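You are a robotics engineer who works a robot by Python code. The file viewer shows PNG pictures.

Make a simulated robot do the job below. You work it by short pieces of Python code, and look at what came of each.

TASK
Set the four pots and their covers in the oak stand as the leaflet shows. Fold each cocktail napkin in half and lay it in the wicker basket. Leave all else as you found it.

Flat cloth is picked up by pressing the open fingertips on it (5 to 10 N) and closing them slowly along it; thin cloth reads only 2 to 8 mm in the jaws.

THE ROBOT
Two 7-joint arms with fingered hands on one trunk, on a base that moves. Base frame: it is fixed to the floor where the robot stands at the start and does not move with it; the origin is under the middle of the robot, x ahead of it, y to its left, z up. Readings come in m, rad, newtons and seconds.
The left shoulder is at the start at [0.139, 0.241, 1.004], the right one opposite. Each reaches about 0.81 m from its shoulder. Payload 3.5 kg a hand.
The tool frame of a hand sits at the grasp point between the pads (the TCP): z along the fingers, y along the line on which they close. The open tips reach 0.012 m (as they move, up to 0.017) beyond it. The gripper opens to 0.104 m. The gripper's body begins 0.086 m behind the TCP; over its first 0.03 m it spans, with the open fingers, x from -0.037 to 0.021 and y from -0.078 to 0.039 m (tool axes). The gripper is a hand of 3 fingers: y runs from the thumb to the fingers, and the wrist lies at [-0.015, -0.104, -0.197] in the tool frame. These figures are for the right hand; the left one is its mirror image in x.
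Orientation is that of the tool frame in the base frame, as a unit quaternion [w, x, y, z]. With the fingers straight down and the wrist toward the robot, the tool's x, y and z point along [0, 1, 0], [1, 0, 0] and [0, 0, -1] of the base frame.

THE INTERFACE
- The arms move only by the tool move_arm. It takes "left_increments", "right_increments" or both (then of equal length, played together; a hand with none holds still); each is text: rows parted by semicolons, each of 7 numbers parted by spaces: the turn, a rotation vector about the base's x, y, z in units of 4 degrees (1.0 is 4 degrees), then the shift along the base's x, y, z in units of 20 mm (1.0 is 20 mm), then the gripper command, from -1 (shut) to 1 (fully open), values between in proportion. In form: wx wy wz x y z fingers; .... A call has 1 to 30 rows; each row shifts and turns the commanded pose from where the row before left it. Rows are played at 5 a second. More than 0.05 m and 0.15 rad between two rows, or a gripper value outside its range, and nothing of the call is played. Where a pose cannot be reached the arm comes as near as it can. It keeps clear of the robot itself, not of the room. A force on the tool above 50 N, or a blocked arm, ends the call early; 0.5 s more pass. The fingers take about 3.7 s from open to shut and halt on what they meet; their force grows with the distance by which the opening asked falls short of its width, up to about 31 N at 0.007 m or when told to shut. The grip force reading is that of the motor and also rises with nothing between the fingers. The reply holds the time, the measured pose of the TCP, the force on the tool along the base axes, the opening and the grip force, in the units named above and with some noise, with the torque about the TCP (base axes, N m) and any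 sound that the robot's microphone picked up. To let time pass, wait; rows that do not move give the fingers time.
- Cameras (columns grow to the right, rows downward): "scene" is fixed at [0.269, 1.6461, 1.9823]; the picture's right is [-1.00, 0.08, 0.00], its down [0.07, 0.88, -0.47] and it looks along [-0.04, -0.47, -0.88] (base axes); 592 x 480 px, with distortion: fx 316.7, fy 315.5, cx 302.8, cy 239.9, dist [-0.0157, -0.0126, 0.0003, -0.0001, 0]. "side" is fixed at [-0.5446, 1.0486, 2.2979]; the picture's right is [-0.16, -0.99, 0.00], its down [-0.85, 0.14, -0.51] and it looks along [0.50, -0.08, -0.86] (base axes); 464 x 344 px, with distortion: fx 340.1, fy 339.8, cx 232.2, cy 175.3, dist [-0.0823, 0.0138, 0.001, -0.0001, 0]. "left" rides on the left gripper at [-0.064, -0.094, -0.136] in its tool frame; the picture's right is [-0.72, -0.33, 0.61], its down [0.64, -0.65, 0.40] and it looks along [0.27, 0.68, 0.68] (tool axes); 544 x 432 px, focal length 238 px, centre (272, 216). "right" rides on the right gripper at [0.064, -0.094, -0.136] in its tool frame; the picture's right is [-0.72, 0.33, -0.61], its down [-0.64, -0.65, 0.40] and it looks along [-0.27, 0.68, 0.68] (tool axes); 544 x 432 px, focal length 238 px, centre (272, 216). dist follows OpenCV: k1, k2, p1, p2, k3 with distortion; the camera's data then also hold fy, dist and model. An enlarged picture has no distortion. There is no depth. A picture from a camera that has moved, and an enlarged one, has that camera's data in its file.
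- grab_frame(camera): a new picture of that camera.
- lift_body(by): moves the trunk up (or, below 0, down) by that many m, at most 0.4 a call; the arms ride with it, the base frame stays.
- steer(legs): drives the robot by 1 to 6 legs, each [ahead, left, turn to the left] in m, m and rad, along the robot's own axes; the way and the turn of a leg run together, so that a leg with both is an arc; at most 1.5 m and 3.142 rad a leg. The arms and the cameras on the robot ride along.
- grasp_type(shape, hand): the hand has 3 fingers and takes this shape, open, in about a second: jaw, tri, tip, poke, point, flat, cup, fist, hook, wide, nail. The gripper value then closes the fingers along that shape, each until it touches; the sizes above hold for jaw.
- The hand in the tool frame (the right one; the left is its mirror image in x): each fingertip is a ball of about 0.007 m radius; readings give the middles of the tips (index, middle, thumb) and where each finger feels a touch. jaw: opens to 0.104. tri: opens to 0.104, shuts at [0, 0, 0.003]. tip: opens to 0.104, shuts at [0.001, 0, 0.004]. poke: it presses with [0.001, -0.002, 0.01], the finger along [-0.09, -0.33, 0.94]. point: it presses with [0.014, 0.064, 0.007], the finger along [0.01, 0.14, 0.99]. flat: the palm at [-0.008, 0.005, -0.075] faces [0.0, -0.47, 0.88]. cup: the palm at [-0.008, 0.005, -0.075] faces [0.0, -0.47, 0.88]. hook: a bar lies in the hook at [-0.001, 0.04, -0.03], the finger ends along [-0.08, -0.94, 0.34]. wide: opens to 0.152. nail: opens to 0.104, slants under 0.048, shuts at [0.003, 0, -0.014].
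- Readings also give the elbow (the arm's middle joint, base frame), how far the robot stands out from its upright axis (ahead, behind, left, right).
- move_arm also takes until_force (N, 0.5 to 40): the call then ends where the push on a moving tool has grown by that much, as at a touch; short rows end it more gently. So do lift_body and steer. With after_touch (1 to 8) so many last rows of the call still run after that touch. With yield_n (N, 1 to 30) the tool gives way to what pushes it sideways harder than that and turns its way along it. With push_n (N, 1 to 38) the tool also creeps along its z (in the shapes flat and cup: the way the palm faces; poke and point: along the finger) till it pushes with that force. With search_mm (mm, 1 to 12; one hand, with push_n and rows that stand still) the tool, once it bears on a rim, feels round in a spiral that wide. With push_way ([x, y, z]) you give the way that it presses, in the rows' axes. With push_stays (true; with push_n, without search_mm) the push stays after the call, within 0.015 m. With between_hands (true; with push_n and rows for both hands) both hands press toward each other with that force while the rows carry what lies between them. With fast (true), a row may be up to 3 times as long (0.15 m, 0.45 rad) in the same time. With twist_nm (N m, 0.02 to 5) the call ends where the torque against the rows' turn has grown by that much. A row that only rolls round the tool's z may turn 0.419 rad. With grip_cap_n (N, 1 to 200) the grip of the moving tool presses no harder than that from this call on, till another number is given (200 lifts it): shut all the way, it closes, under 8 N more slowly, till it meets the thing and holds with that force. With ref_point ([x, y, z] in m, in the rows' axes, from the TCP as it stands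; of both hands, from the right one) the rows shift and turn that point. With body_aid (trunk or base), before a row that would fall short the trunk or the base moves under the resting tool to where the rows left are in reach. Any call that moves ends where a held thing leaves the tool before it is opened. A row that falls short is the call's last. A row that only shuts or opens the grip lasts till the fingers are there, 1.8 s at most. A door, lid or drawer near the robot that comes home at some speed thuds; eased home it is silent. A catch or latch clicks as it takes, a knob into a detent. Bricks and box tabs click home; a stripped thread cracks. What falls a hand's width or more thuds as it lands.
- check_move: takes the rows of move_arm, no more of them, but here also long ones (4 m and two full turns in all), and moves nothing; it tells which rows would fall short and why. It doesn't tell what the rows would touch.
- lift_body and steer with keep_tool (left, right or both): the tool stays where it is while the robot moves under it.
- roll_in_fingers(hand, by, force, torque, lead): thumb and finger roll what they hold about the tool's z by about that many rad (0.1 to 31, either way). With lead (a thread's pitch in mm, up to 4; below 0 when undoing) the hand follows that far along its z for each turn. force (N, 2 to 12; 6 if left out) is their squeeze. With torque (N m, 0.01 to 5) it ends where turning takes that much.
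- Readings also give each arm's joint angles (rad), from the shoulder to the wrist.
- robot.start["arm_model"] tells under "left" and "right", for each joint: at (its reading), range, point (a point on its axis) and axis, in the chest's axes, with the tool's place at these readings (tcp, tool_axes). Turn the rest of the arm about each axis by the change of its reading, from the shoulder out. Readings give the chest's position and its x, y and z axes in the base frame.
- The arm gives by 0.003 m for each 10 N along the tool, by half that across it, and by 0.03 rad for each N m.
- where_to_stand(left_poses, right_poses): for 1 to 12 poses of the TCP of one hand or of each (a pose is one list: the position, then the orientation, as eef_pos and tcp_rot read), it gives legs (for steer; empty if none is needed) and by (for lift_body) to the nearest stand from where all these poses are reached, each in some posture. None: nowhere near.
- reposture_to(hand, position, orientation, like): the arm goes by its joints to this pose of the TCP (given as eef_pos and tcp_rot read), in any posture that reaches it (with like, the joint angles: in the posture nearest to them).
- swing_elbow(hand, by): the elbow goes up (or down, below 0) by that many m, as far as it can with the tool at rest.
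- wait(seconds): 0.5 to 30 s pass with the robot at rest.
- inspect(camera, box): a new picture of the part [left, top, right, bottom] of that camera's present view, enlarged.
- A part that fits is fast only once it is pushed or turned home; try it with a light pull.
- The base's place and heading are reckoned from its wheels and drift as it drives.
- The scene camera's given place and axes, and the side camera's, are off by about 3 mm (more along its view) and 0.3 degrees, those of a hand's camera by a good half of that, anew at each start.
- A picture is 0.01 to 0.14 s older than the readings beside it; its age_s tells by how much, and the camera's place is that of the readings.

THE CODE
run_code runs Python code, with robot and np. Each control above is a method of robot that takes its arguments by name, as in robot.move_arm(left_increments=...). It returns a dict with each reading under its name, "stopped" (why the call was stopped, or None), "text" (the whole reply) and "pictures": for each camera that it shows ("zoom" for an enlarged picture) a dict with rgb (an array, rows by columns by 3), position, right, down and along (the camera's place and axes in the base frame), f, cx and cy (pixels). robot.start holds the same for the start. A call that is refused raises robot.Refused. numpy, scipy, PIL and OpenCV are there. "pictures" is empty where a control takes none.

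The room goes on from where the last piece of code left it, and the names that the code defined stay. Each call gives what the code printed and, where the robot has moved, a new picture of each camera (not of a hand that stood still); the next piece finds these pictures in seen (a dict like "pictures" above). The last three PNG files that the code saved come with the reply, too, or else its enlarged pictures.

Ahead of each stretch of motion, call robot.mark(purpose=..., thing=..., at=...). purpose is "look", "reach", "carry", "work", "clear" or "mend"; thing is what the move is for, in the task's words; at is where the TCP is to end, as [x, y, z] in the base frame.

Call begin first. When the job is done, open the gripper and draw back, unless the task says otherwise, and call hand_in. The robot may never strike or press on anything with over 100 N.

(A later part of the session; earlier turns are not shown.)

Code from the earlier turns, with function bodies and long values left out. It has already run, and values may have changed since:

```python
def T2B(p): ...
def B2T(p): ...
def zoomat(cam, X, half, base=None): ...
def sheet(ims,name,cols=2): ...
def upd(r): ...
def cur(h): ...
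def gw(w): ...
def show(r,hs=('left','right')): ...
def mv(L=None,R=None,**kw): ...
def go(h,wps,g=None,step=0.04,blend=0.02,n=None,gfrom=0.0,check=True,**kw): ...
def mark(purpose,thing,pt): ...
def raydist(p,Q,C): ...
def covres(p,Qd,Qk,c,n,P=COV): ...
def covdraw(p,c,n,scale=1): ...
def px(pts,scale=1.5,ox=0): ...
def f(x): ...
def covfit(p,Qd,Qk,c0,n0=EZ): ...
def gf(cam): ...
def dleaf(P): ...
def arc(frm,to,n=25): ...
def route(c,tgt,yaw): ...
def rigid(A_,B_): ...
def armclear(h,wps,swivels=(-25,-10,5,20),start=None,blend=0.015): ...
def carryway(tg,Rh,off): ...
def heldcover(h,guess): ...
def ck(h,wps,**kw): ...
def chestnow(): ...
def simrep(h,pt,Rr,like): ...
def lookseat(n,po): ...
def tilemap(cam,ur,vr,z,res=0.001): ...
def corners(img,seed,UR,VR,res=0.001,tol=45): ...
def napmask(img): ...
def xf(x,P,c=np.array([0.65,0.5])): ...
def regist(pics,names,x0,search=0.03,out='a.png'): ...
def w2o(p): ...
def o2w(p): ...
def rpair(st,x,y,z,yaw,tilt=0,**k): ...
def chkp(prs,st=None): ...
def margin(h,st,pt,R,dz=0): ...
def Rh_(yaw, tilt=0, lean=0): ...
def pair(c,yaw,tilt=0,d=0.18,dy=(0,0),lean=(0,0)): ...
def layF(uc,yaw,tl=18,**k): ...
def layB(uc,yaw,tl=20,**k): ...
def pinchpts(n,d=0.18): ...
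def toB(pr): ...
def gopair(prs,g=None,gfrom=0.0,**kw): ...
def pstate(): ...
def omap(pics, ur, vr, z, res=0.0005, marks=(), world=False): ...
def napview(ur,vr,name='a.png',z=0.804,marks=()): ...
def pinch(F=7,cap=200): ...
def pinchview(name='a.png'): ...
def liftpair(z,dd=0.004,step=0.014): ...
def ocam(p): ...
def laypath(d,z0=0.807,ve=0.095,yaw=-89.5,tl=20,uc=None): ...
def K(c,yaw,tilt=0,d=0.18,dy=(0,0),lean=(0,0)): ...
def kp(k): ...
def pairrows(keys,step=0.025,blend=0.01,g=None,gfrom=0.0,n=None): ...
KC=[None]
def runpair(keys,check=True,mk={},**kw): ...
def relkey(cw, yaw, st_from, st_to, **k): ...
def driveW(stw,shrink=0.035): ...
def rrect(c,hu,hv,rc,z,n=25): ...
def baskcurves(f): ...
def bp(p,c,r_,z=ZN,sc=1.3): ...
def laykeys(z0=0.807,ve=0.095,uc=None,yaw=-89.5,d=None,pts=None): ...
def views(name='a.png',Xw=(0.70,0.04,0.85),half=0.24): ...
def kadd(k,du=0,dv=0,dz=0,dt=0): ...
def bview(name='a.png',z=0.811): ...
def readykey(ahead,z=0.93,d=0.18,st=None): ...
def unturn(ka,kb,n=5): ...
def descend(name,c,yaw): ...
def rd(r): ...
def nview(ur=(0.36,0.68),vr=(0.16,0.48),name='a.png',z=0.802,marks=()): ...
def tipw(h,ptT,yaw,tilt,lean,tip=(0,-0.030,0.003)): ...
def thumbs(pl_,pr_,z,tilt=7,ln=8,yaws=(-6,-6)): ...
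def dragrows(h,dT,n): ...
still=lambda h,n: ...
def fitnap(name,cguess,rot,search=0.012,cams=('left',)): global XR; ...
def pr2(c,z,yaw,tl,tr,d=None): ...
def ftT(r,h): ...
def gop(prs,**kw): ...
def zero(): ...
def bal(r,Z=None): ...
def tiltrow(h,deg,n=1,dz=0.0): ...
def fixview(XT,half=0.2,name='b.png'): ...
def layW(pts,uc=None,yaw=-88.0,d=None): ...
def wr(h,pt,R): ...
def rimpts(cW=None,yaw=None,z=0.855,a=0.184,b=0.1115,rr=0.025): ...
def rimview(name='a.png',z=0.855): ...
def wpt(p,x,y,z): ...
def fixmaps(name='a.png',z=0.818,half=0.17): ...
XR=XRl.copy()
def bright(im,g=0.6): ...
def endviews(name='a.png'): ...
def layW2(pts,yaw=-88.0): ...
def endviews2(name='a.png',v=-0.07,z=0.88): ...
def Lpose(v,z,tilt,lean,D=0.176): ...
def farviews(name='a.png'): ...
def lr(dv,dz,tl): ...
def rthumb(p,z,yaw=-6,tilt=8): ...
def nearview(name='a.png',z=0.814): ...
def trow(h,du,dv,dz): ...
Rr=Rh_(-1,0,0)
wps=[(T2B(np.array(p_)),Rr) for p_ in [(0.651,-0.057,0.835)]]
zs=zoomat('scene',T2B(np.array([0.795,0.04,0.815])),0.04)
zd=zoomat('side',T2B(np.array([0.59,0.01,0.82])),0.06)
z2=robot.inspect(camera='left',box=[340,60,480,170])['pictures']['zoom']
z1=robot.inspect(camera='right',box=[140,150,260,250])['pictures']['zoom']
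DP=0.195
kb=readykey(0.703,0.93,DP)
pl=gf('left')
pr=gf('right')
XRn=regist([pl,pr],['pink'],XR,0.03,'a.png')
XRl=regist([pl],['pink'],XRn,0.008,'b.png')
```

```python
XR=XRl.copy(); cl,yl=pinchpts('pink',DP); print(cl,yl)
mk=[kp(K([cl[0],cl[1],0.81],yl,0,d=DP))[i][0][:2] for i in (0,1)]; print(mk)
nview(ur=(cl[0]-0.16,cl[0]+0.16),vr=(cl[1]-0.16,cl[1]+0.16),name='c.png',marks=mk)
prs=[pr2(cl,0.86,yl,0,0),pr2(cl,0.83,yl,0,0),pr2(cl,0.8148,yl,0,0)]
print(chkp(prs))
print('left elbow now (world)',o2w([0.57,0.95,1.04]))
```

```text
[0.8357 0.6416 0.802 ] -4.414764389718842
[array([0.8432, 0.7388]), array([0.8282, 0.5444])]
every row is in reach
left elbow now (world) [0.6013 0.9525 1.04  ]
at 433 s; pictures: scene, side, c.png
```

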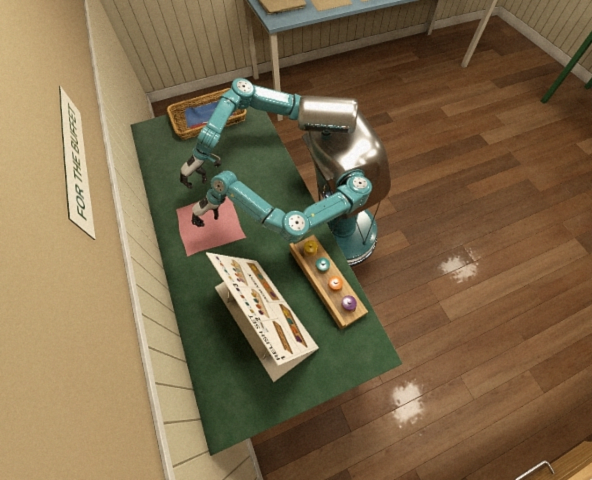

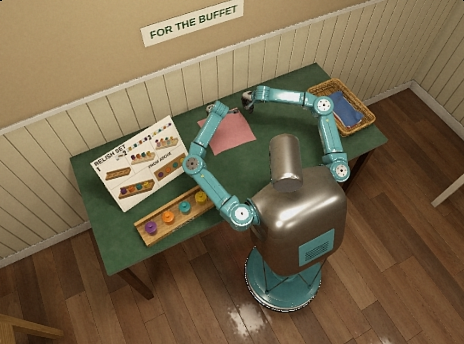

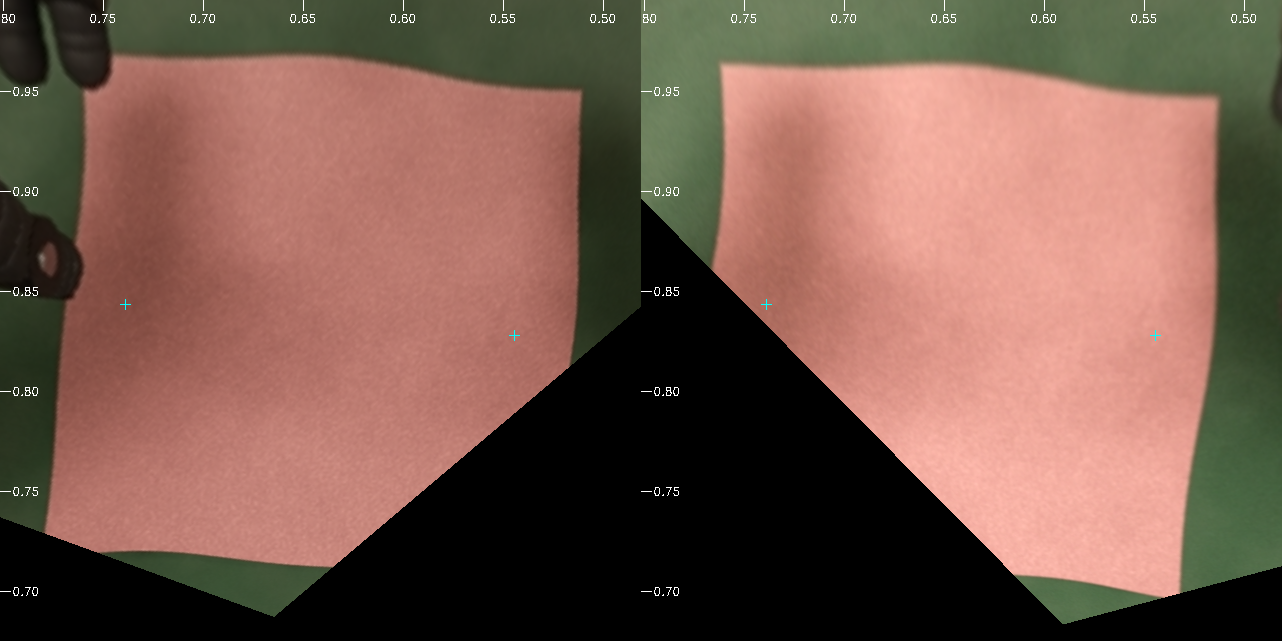

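```python
mark('reach','pink cocktail napkin',[cl[0],cl[1],0.8135])
gopair(prs,step=0.016)
Z0=robot.wait(seconds=0.5); rd(Z0)
mark('work','pink cocktail napkin',[cl[0],cl[1],0.812])
r=mv(L=still('left',4),R=still('right',4),push_n=8)
b=bal(r)
```

```text
t=435.9 stopped: None
  left T [0.8431 0.7387 0.814 ] yaw -4.3 z [ 0.003 -0.001 -1.   ] F [-0.1, 0.4, 0.3] w 0.0377 g 0.0 elb [0.56 0.97 0.98] q [ 1.82  0.43 -1.37  1.37  0.93 -1.31  0.94]
  right T [0.8283 0.5444 0.8145] yaw -4.3 z [ 0.003 -0.001 -1.   ] F [-0.5, 0.0, -0.3] w 0.0405 g 0.2 elb [0.53 0.34 1.06] q [ 2.17  0.28 -1.93  1.33  1.26 -1.05  1.23]
  > left joints allow a turn about the tool's z of: [1.396, -1.222]
  > right joints allow a turn about the tool's z of: [1.047, -1.396]
  > stops so far: 1
left wrist_force=[-0.2, 0.4, 0.2] mean force=[-0.05, 0.23, 0.43] ft_torque=[-0.08, 0.0, -0.04] gripper_width=0.0377 grasp_force=0.0 fingertips=[[-0.0067, 0.0269, 0.0045], [0.0115, 0.0278, 0.0037], [0.0001, -0.0278, 0.0035]]
right wrist_force=[-0.3, 0.2, 0.0] mean force=[-0.44, 0.23, -0.19] ft_torque=[-0.04, -0.08, -0.02] gripper_width=0.0405 grasp_force=0.1 fingertips=[[0.0053, 0.0274, 0.0038], [-0.0103, 0.0261, 0.0033], [-0.0004, -0.0282, 0.003]]
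t=437.7 stopped: None
  left T [0.8429 0.7388 0.8122] yaw -4.3 z [ 0.006 -0.001 -1.   ] F [0.0, 0.3, 8.5] w 0.0408 g 0.1 elb [0.56 0.97 0.98] q [ 1.81  0.43 -1.37  1.37  0.93 -1.3   0.94]
  right T [0.8281 0.5451 0.8124] yaw -4.3 z [ 0.005  0.003 -1.   ] F [0.3, 0.1, 9.8] w 0.0411 g 0.0 elb [0.53 0.34 1.06] q [ 2.16  0.28 -1.93  1.32  1.25 -1.05  1.23]
  > left joints allow a turn about the tool's z of: [1.396, -1.222]
  > right joints allow a turn about the tool's z of: [1.047, -1.396]
  > stops so far: 1
left F tool [-0.2  0.2 -8.3] cp x 0.0124 y -0.0183 touch None tips [[-0.0069, 0.0271, 0.0021], [0.0115, 0.0278, 0.0037], [0.0001, -0.0278, 0.0035]] w 0.0408 g 0.1
right F tool [-0.2  0.6 -9.8] cp x 0.0044 y -0.0165 touch None tips [[0.0053, 0.0274, 0.0038], [-0.0103, 0.0261, 0.0033], [-0.0004, -0.0282, 0.003]] w 0.0411 g 0.0
at 438 s; pictures: scene, right, left, side
```

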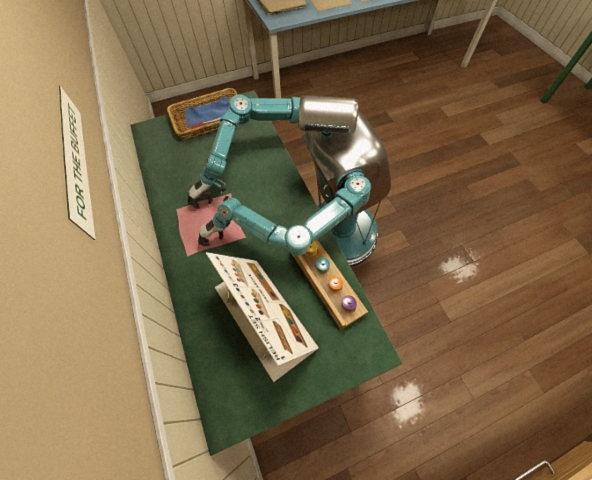

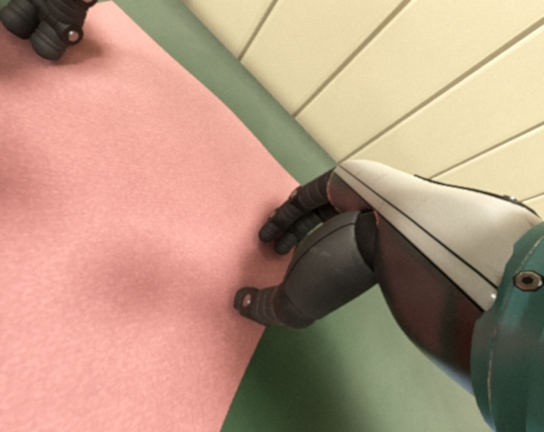

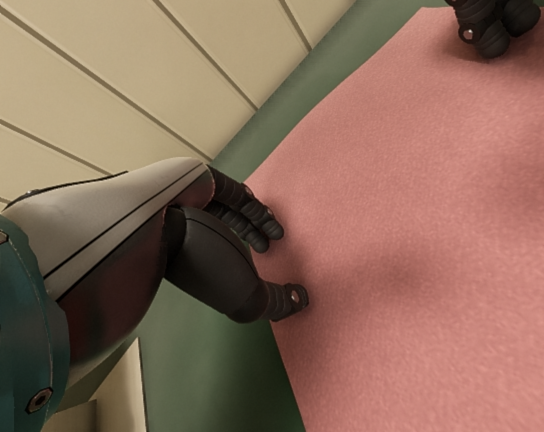

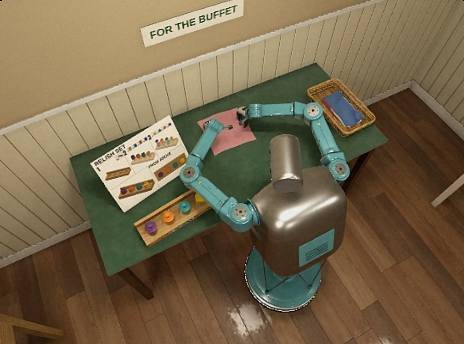

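```python
g=gw(0.028)
r=mv(L=tiltrow('left',-0.2,1)+still('left',1)+[(0,0,0,0,0,0,g)],R=tiltrow('right',-0.2,1)+still('right',1)+[(0,0,0,0,0,0,g)],push_n=8)
b=bal(r)
pinchview()
nview(ur=(cl[0]-0.16,cl[0]+0.16),vr=(cl[1]-0.16,cl[1]+0.16),name='c.png')
```

```text
t=439.5 stopped: stopped in row 3 (left hand): the held thing left the tool; the commanded pose is now the measured one
  left T [0.843  0.7386 0.8125] yaw -4.3 z [ 0.002  0.001 -1.   ] F [-1.0, -0.6, 5.8] w 0.0292 g 0.1 elb [0.56 0.97 0.98] q [ 1.81  0.43 -1.37  1.37  0.93 -1.31  0.94]
  right T [0.8273 0.5455 0.8112] yaw -4.3 z [-0.003 -0.002 -1.   ] F [-0.3, -0.1, -0.2] w 0.0177 g 10.2 elb [0.54 0.34 1.06] q [ 2.16  0.27 -1.93  1.32  1.26 -1.06  1.22]
  > left joints allow a turn about the tool's z of: [1.396, -1.222]
  > right joints allow a turn about the tool's z of: [1.047, -1.396]
  > stops so far: 1
  > stopped in row 3 (left hand): the held thing left the tool; the commanded pose is now the measured one
left F tool [-0.8 -1.  -5.6] cp x 0.0213 y 0.0108 touch None tips [[-0.0059, 0.025, 0.004], [0.0112, 0.0221, 0.0033], [0.0006, -0.0253, 0.0039]] w 0.0292 g 0.1
right F tool [-0.3 -0.1  0.2] cp x nan y nan touch None tips [[0.0045, 0.0089, 0.0027], [-0.0104, 0.0135, 0.0026], [0.0013, -0.0053, 0.0006]] w 0.0177 g 10.2
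at 440 s; pictures: scene, right, left, side, a.png, c.png
```

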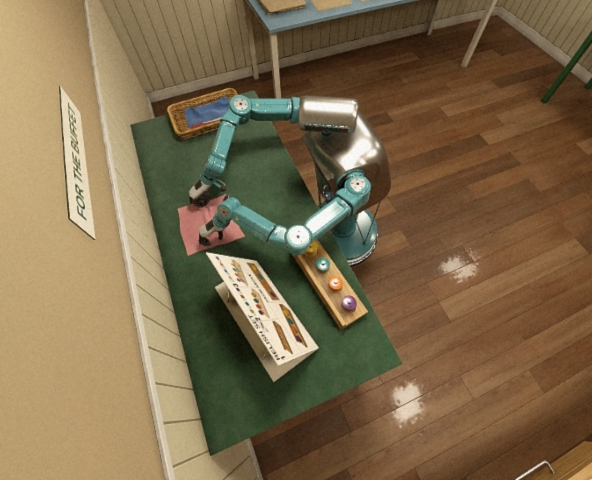

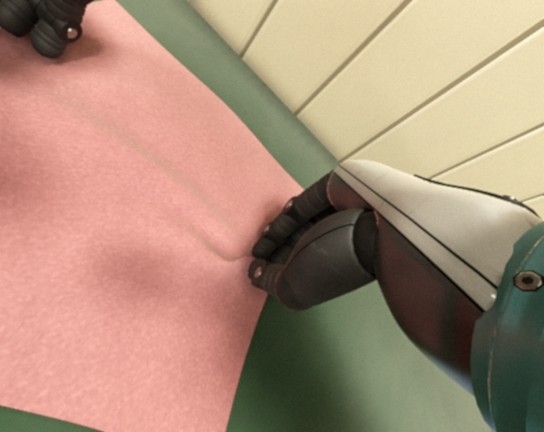

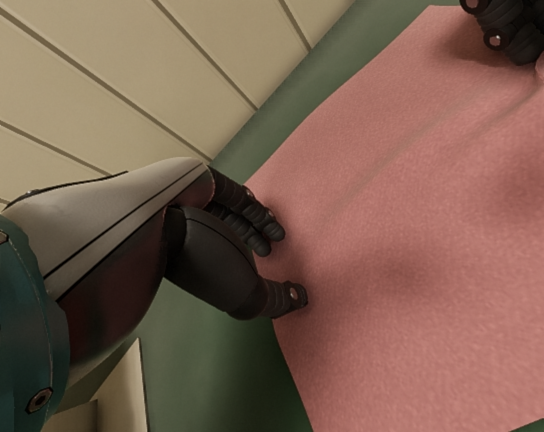

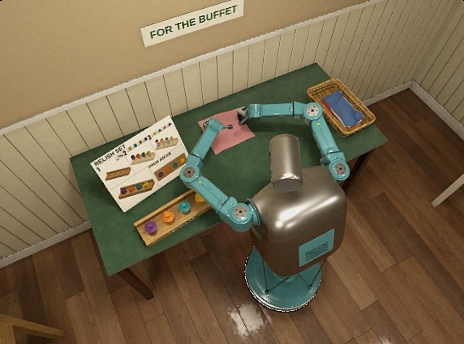

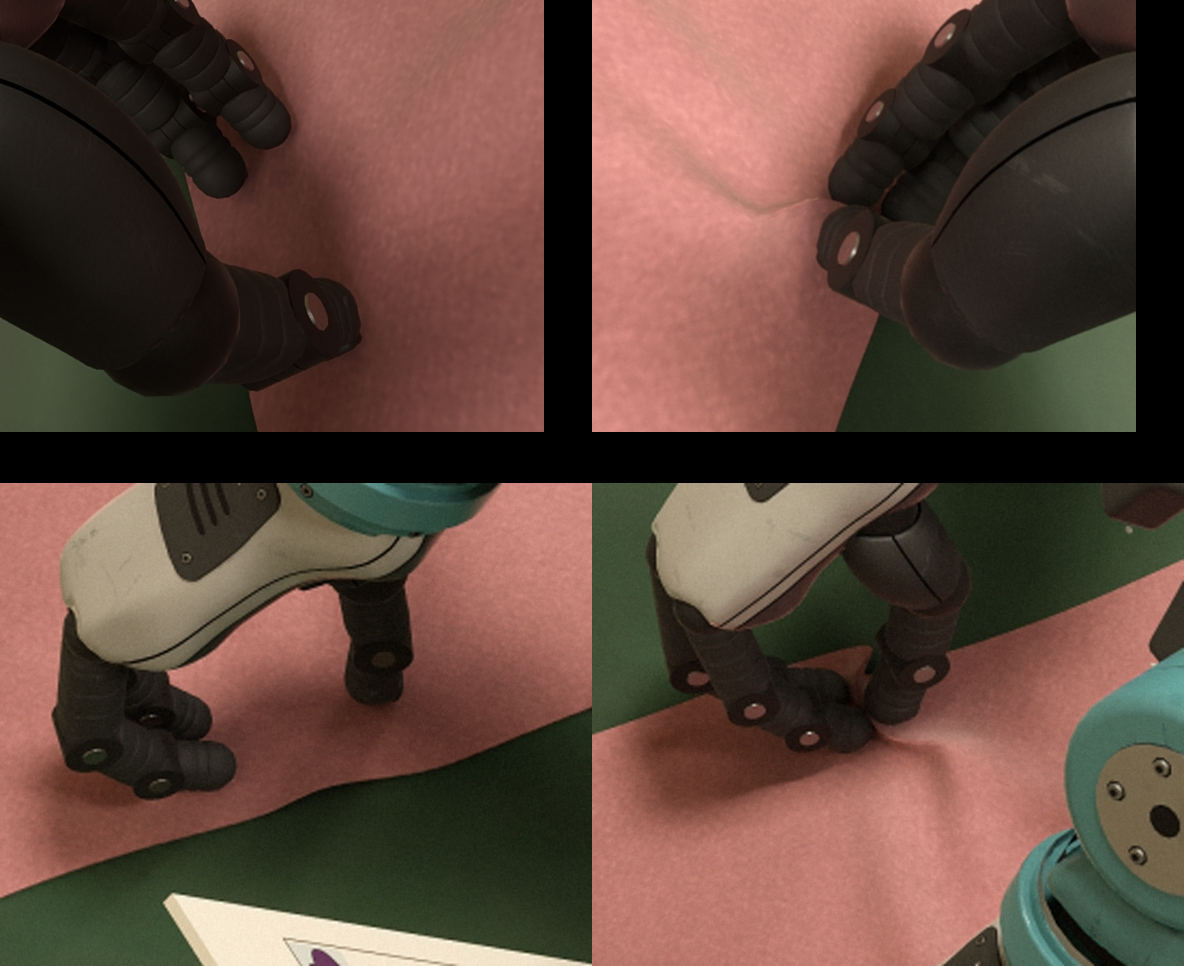

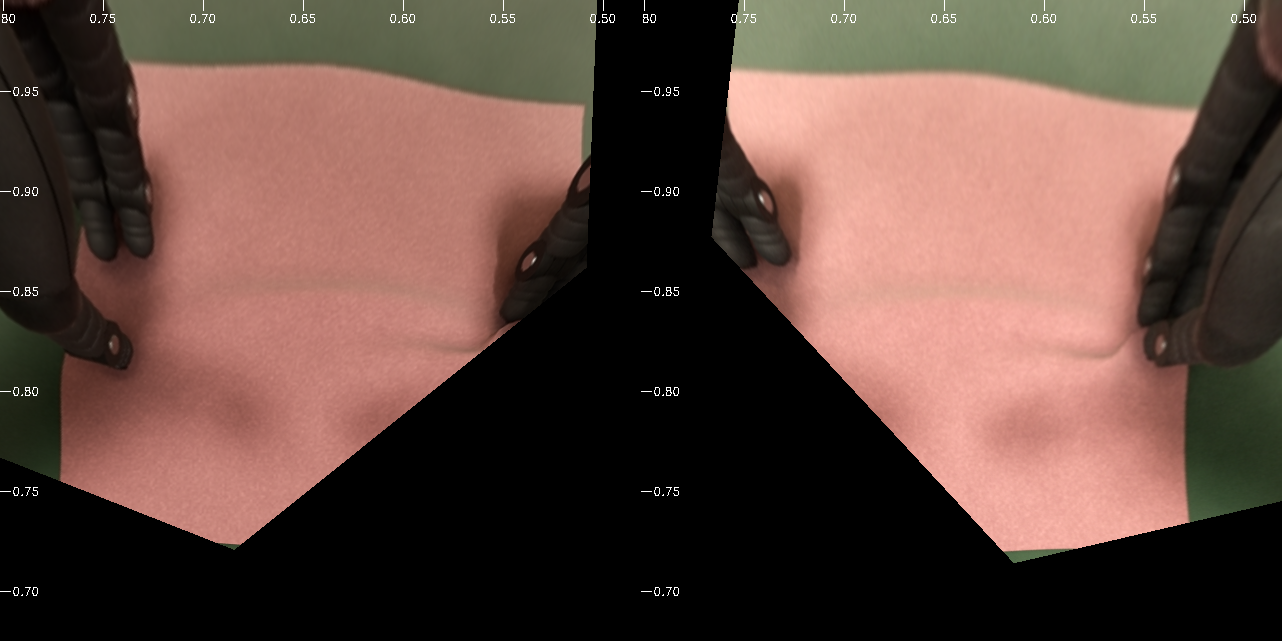

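```python
pinchview('a.png')
print(cur('left')[0],cur('right')[0])
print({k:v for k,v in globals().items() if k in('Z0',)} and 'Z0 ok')
import inspect as _i
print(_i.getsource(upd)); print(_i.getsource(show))
```

```text
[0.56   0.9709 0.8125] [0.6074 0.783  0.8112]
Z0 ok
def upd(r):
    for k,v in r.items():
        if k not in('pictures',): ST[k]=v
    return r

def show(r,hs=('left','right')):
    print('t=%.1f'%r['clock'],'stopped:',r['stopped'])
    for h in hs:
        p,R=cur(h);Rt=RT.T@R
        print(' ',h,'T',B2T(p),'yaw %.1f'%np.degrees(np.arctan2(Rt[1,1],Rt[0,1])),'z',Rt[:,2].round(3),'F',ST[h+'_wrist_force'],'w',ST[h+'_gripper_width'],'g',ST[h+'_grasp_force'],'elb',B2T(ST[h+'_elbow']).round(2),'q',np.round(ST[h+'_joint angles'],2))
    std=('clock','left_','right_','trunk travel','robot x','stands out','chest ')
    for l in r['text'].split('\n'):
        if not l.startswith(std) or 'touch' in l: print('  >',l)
at 440 s; pictures: a.png
```

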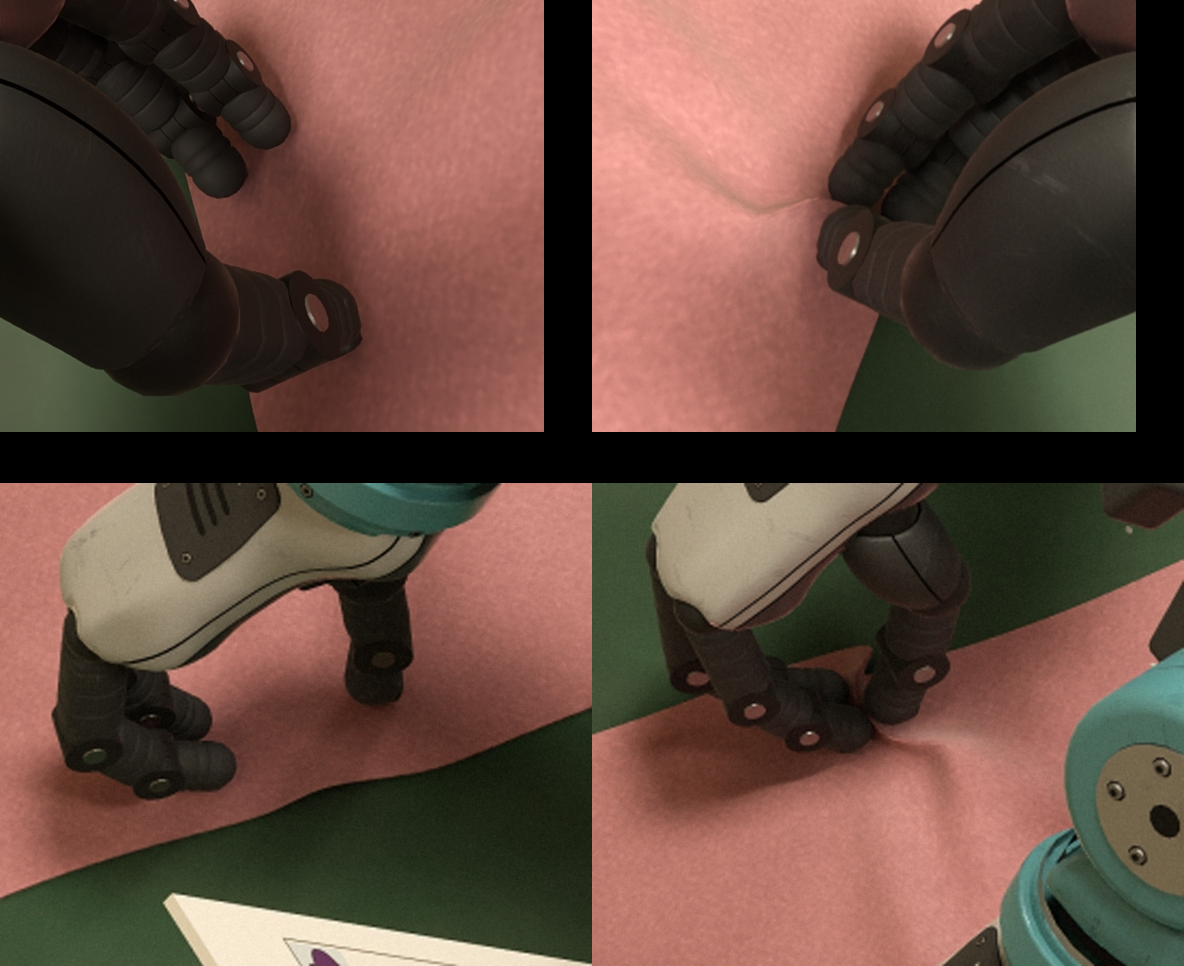

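```python
mark('work','pink cocktail napkin',B2T(cur('left')[0]))
r=mv(L=[(0,0,0,0,0,0,gw(0.039))]*2,push_n=7)
b=bal(r)
```

```text
t=440.8 stopped: None
  left T [0.8445 0.7387 0.8108] yaw -4.3 z [ 0.006 -0.001 -1.   ] F [2.1, 0.3, 4.4] w 0.0306 g 0.0 elb [0.56 0.97 0.97] q [ 1.81  0.43 -1.37  1.36  0.93 -1.3   0.94]
  > left joints allow a turn about the tool's z of: [1.396, -1.222]
  > stops so far: 1
left F tool [-0.7  2.2 -4.2] cp x 0.0063 y 0.0052 touch None tips [[-0.0057, 0.0183, 0.0032], [0.0107, 0.0208, 0.0031], [-0.002, -0.0092, -0.0011]] w 0.0306 g 0.0
right F tool [ 0.   0.7 -2.6] cp x 0.0084 y -0.0206 touch None tips [[0.0048, 0.0105, 0.0025], [-0.0113, 0.0125, 0.004], [-0.0006, -0.0115, 0.0023]] w 0.0112 g 0.9
at 441 s; pictures: scene, right, side
```

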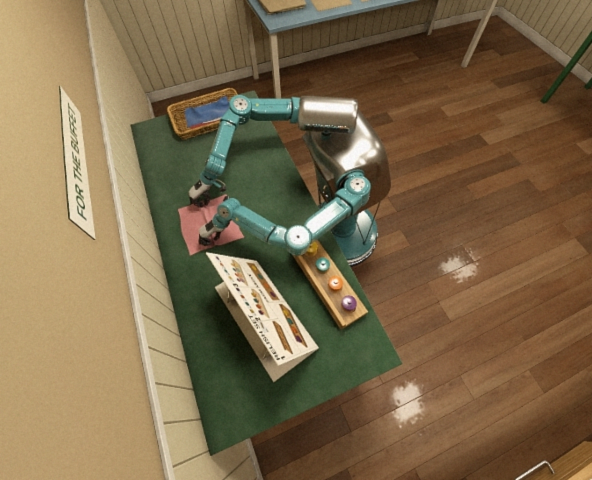

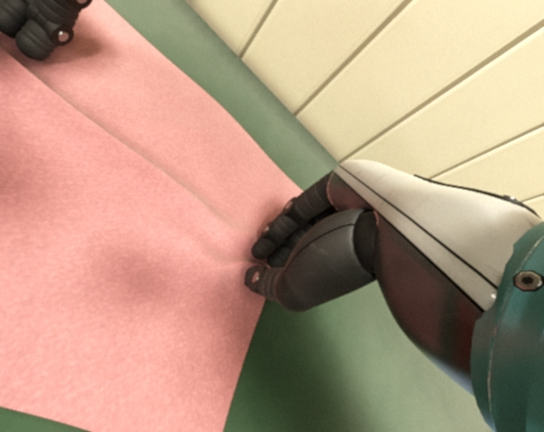

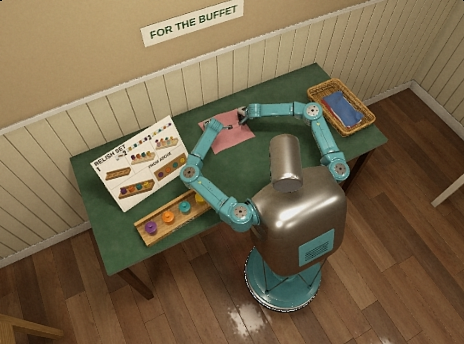

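```python
pinchview('a.png'); rd(r); print(r['text'])
```

```text
left wrist_force=[2.1, 0.3, 4.4] mean force=[-0.26, -0.56, 4.95] ft_torque=[-0.05, -0.04, -0.04] gripper_width=0.0306 grasp_force=0.0 fingertips=[[-0.0057, 0.0183, 0.0032], [0.0107, 0.0208, 0.0031], [-0.002, -0.0092, -0.0011]]
right wrist_force=[0.4, 0.4, 2.6] mean force=[-0.15, 0.6, 2.06] ft_torque=[-0.03, -0.03, 0.02] gripper_width=0.0112 grasp_force=0.9 fingertips=[[0.0048, 0.0105, 0.0025], [-0.0113, 0.0125, 0.004], [-0.0006, -0.0115, 0.0023]]
clock: 440.8
left_eef_pos: [0.5614, 0.9714, 0.8108]
left_tcp_rot: [0.002, 0.612, 0.791, 0.002]
left_wrist_force: [2.1, 0.3, 4.4]
left_mean force: [-0.26, -0.56, 4.95]
left_ft_torque: [-0.05, -0.04, -0.04]
left_gripper_width: 0.0306
left_grasp_force: 0.0
left_shape: jaw
left_fingertips: [[-0.0057, 0.0183, 0.0032], [0.0107, 0.0208, 0.0031], [-0.002, -0.0092, -0.0011]]
left_joint angles: [1.808, 0.426, -1.37, 1.365, 0.927, -1.3, 0.935]
left_elbow: [0.218, 1.102, 0.974]
right_eef_pos: [0.6081, 0.7831, 0.8122]
right_tcp_rot: [0.0, 0.612, 0.791, -0.002]
right_wrist_force: [0.4, 0.4, 2.6]
right_mean force: [-0.15, 0.6, 2.06]
right_ft_torque: [-0.03, -0.03, 0.02]
right_gripper_width: 0.0112
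right_grasp_force: 0.9
right_shape: jaw
right_fingertips: [[0.0048, 0.0105, 0.0025], [-0.0113, 0.0125, 0.004], [-0.0006, -0.0115, 0.0023]]
right_joint angles: [2.157, 0.276, -1.93, 1.318, 1.26, -1.061, 1.218]
right_elbow: [0.398, 0.493, 1.061]
left joints allow a turn about the tool's z of: [1.396, -1.222]
trunk travel left (down, up): [-0.1, 0.654]
robot x, y, heading: [-0.0986, 0.6593, 0.276]
stands out: [0.78, 0.24, 0.41, 0.37]
chest position: [0.018, 0.6926, 1.0063]
chest axes: [[0.9048, 0.258, -0.3388], [-0.2742, 0.9617, 0.0], [0.3259, 0.0929, 0.9408]]
stops so far: 1
at 441 s; pictures: a.png
```

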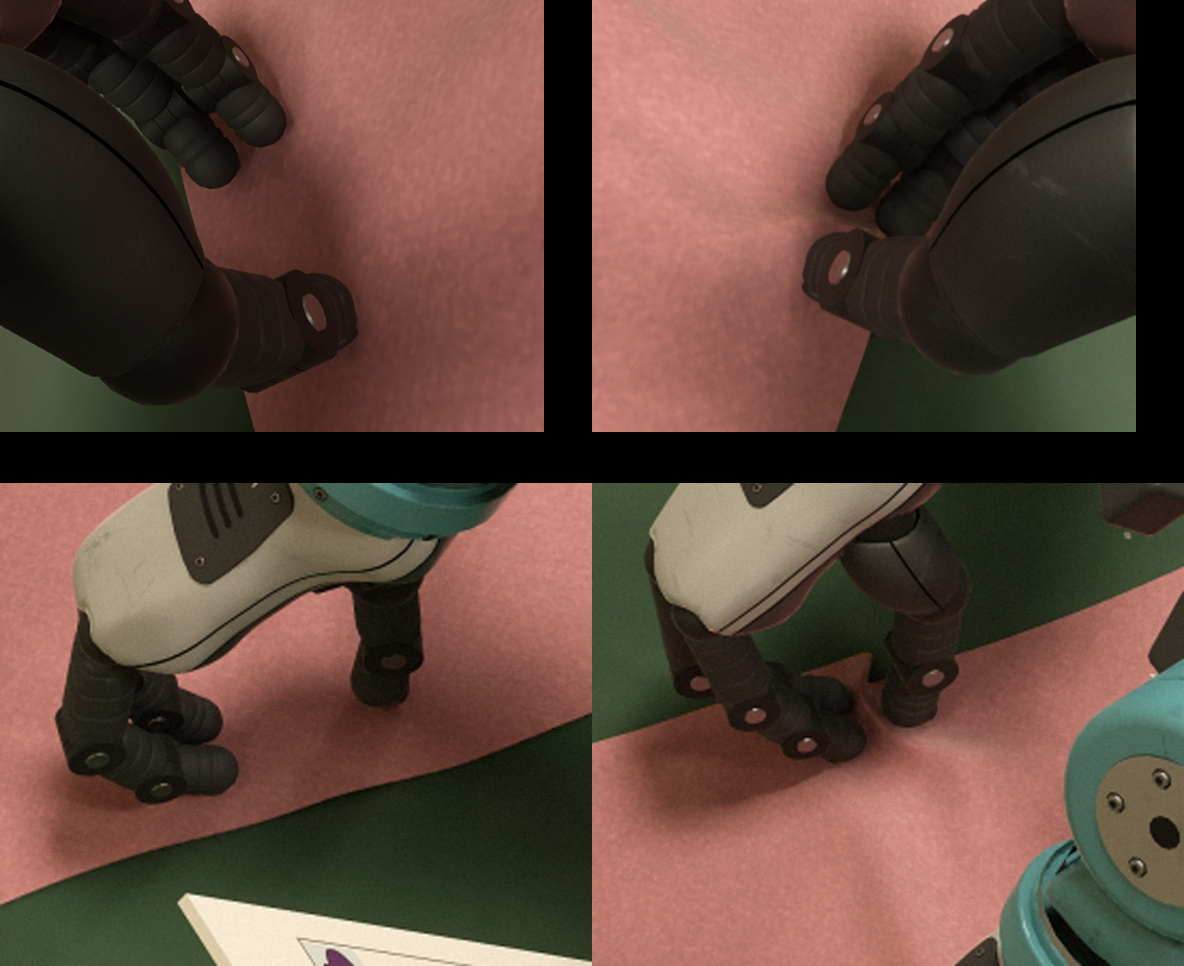

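```python
r=upd(robot.wait(seconds=0.5)); b=bal(r); print(B2T(cur('left')[0]),B2T(cur('right')[0]))
nview((0.68,1.02),(0.48,0.82),'b.png')
```

```text
left F tool [-0.6 -0.7 -6.9] cp x 0.0146 y 0.0181 touch None tips [[-0.0054, 0.0294, 0.0042], [0.0112, 0.0282, 0.004], [-0.0001, -0.0287, 0.0036]] w 0.0415 g 0.0
right F tool [ 0.7  0.6 -2.9] cp x -0.0159 y -0.0057 touch None tips [[0.0048, 0.0105, 0.0025], [-0.0113, 0.0125, 0.004], [0.0004, -0.0108, 0.0029]] w 0.0095 g 1.2
[0.8434 0.7387 0.8123] [0.8276 0.5454 0.8126]
at 442 s; pictures: scene, left, side, b.png
```

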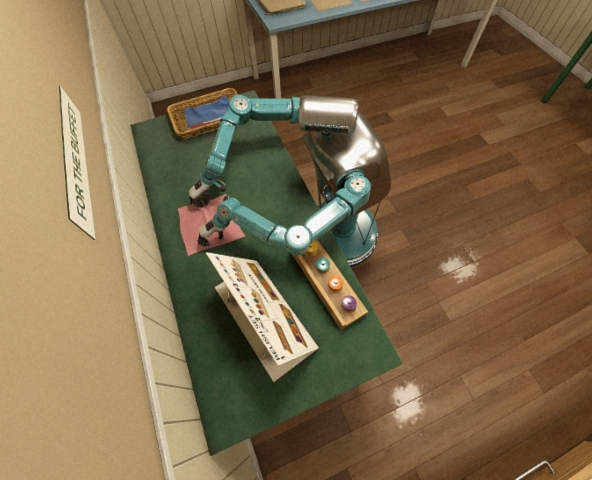

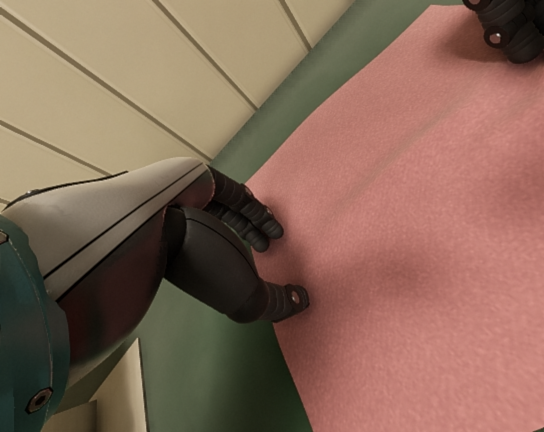

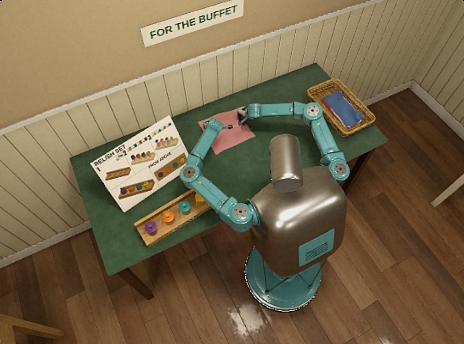

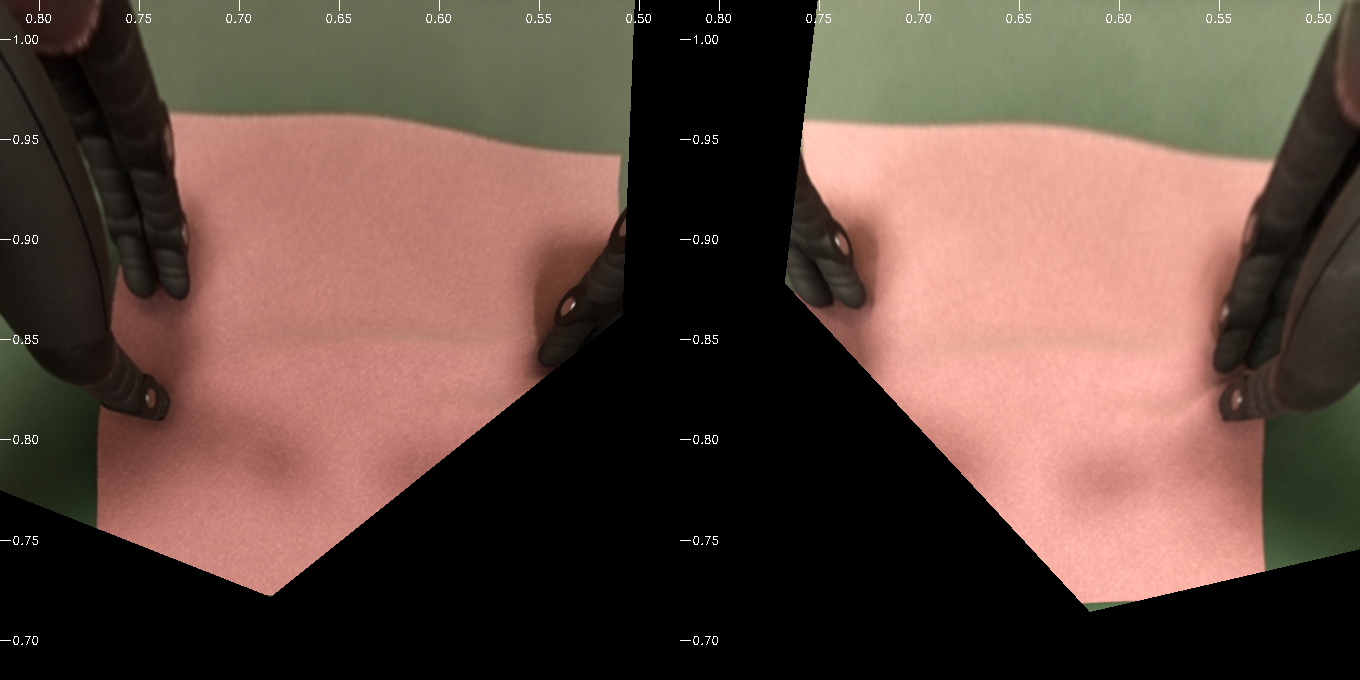

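```python
r=mv(L=tiltrow('left',0.3)+still('left',3),push_n=7.5)
b=bal(r)
```

```text
t=443.1 stopped: None
  left T [0.8435 0.7379 0.8121] yaw -4.3 z [ 0.009  0.001 -1.   ] F [-0.3, 0.0, 5.6] w 0.0394 g 0.0 elb [0.56 0.97 0.97] q [ 1.81  0.43 -1.37  1.37  0.92 -1.3   0.94]
  > left joints allow a turn about the tool's z of: [1.396, -1.222]
  > stops so far: 1
left F tool [-0.4 -0.1 -5.4] cp x 0.0054 y 0.0264 touch None tips [[-0.006, 0.0274, 0.0037], [0.0116, 0.0267, 0.0048], [-0.0004, -0.0271, 0.0033]] w 0.0394 g 0.0
right F tool [-0.2  0.8 -3. ] cp x 0.0268 y -0.0235 touch None tips [[0.0048, 0.0105, 0.0025], [-0.0113, 0.0125, 0.004], [0.0004, -0.0108, 0.0029]] w 0.0095 g 0.4
at 443 s; pictures: scene, side
```

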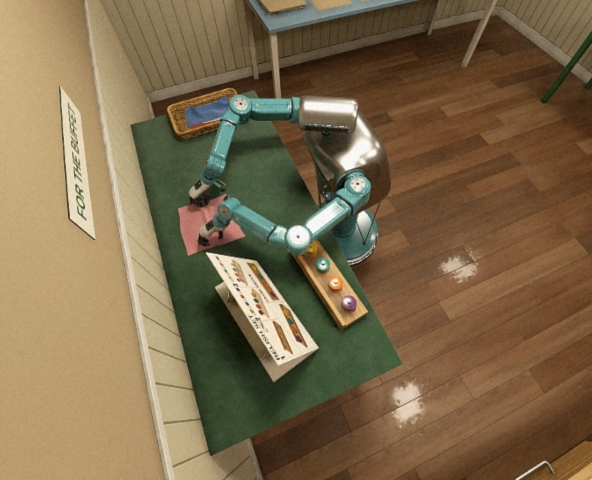

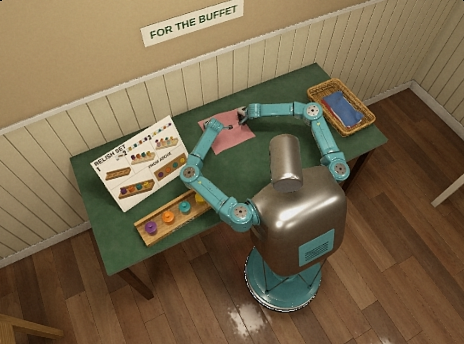

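```python
r=mv(L=tiltrow('left',0.4)+still('left',4),push_n=8)
b=bal(r)
```

```text
t=444.3 stopped: None
  left T [0.8435 0.738  0.8126] yaw -4.3 z [ 0.008 -0.002 -1.   ] F [0.0, -0.5, 9.1] w 0.0367 g 0.1 elb [0.56 0.97 0.97] q [ 1.81  0.43 -1.37  1.37  0.92 -1.3   0.94]
  > left_touch: [-, -, [-0.0036, -0.0297, 0.0113]]
  > left joints allow a turn about the tool's z of: [1.396, -1.222]
  > stops so far: 1
left F tool [-0.9  0.  -8.9] cp x 0.0007 y -0.0339 touch [None, None, [-0.0036, -0.0297, 0.0113]] tips [[-0.006, 0.0274, 0.0037], [0.0114, 0.0255, 0.0041], [-0.0004, -0.0271, 0.0033]] w 0.0367 g 0.1
right F tool [ 0.2  1.  -2.6] cp x 0.0255 y -0.0131 touch None tips [[0.0048, 0.0105, 0.0025], [-0.0113, 0.0125, 0.004], [0.0004, -0.0108, 0.0029]] w 0.0095 g 0.3
at 444 s; pictures: scene, side
```

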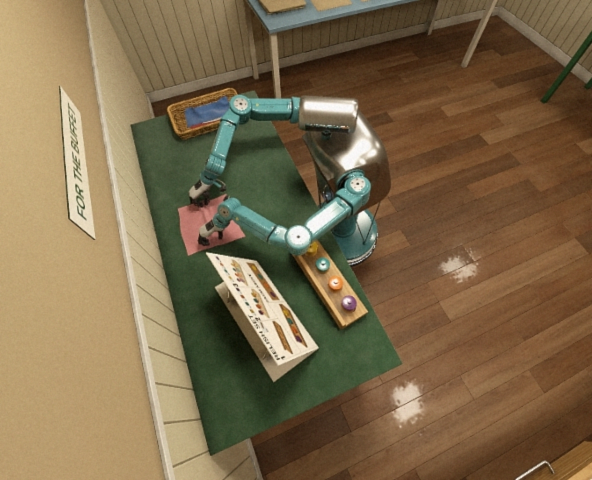

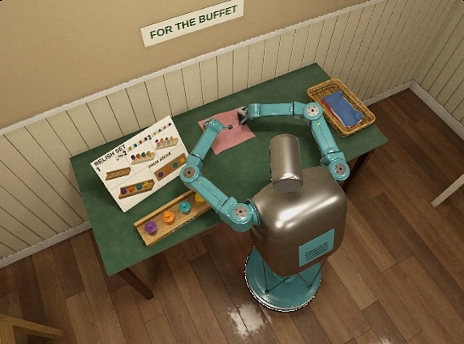

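```python
r=mv(L=tiltrow('left',-0.22)+still('left',4),push_n=8)
b=bal(r)
```

```text
t=445.5 stopped: None
  left T [0.8439 0.738  0.8123] yaw -4.3 z [ 0.008 -0.002 -1.   ] F [0.7, -0.6, 7.0] w 0.0384 g 0.0 elb [0.56 0.97 0.97] q [ 1.81  0.43 -1.37  1.37  0.92 -1.3   0.94]
  > left joints allow a turn about the tool's z of: [1.396, -1.222]
  > stops so far: 1
left F tool [-1.2  0.7 -6.8] cp x 0.0036 y -0.0250 touch None tips [[-0.006, 0.0274, 0.0037], [0.0114, 0.0255, 0.0041], [-0.0004, -0.0271, 0.0033]] w 0.0384 g 0.0
right F tool [ 0.3  0.6 -3.1] cp x 0.0062 y -0.0168 touch None tips [[0.0048, 0.0105, 0.0025], [-0.0113, 0.0125, 0.004], [0.0004, -0.0108, 0.0029]] w 0.0095 g 0.5
at 446 s; pictures: scene, side
```

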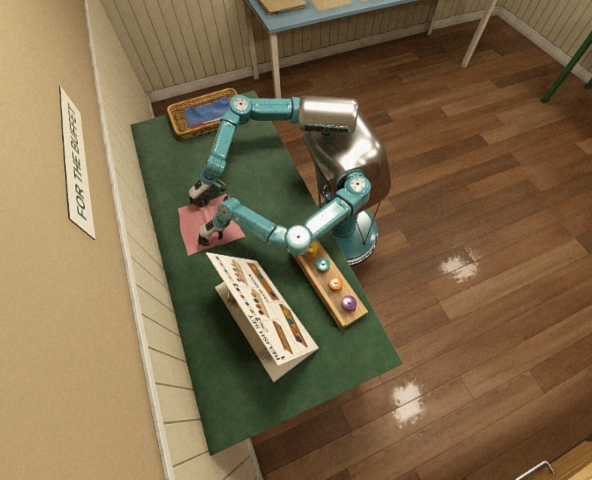

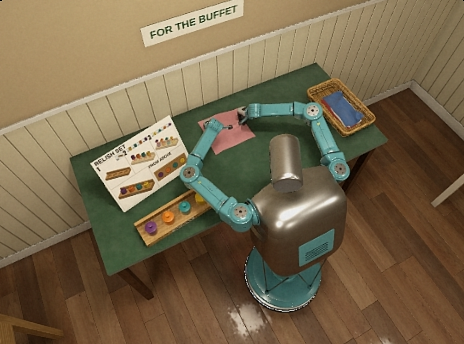

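```python
r=mv(L=tiltrow('left',-0.25)+still('left',4),push_n=8)
b=bal(r)
```

```text
t=446.7 stopped: None
  left T [0.8437 0.738  0.812 ] yaw -4.3 z [ 0.007 -0.    -1.   ] F [1.2, 0.0, 7.0] w 0.0401 g 0.0 elb [0.56 0.97 0.97] q [ 1.81  0.43 -1.37  1.37  0.92 -1.3   0.94]
  > left joints allow a turn about the tool's z of: [1.396, -1.222]
  > stops so far: 1
left F tool [-0.7  1.3 -6.8] cp x 0.0022 y 0.0058 touch None tips [[-0.006, 0.0274, 0.0037], [0.0116, 0.0267, 0.0045], [-0.0004, -0.0271, 0.0033]] w 0.0401 g 0.0
right F tool [ 0.1  0.2 -2.9] cp x 0.0053 y 0.0042 touch None tips [[0.0048, 0.0105, 0.0025], [-0.0113, 0.0125, 0.004], [0.0004, -0.0108, 0.0029]] w 0.0092 g 0.8
at 447 s; pictures: scene, side
```

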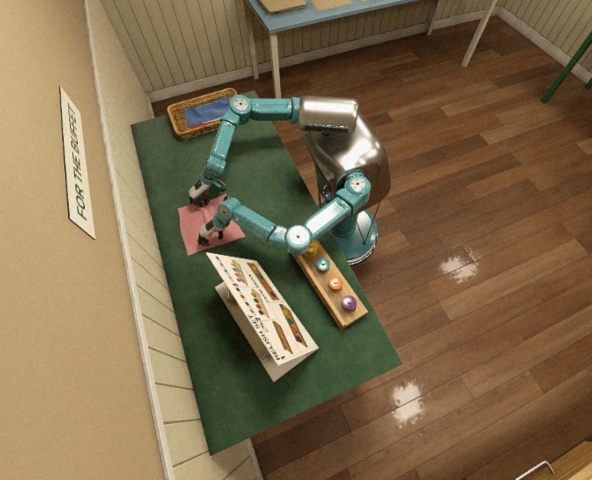

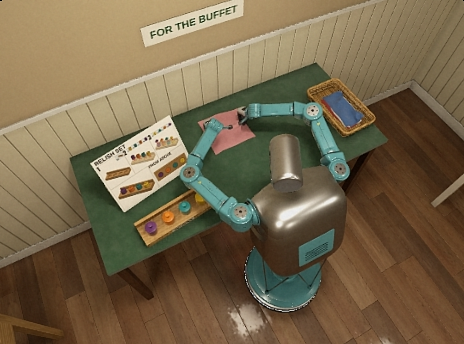

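```python
r=mv(L=[(0,0,0,0,0,0,-1)]*3,R=[(0,0,0,0,0,0,-1)]*3,push_n=7,grip_cap_n=200)
b=bal(r); pinchview('a.png')
```

```text
t=449.5 stopped: None
  left T [0.8428 0.7386 0.8115] yaw -4.3 z [ 0.005  0.003 -1.   ] F [0.1, -0.6, 5.5] w 0.0014 g 30.9 elb [0.56 0.97 0.97] q [ 1.81  0.43 -1.37  1.37  0.92 -1.3   0.94]
  right T [0.828  0.5455 0.8111] yaw -4.3 z [-0.001 -0.003 -1.   ] F [-2.1, -0.5, 7.8] w 0.0037 g 31.2 elb [0.54 0.34 1.06] q [ 2.15  0.27 -1.93  1.32  1.25 -1.06  1.22]
  > left joints allow a turn about the tool's z of: [1.396, -1.222]
  > right joints allow a turn about the tool's z of: [1.047, -1.396]
  > stops so far: 1
left F tool [-1.   0.1 -5.3] cp x 0.0287 y 0.0028 touch None tips [[-0.0074, 0.0065, 0.0011], [0.0096, 0.0024, 0.0043], [-0.0005, -0.0068, 0.0018]] w 0.0014 g 30.9
right F tool [-0.2 -1.9 -7.8] cp x 0.0025 y 0.0099 touch None tips [[0.0062, 0.0051, 0.0019], [-0.0103, 0.0069, 0.0023], [-0.0003, -0.0034, -0.0002]] w 0.0037 g 31.2
at 450 s; pictures: scene, right, left, side, a.png
```

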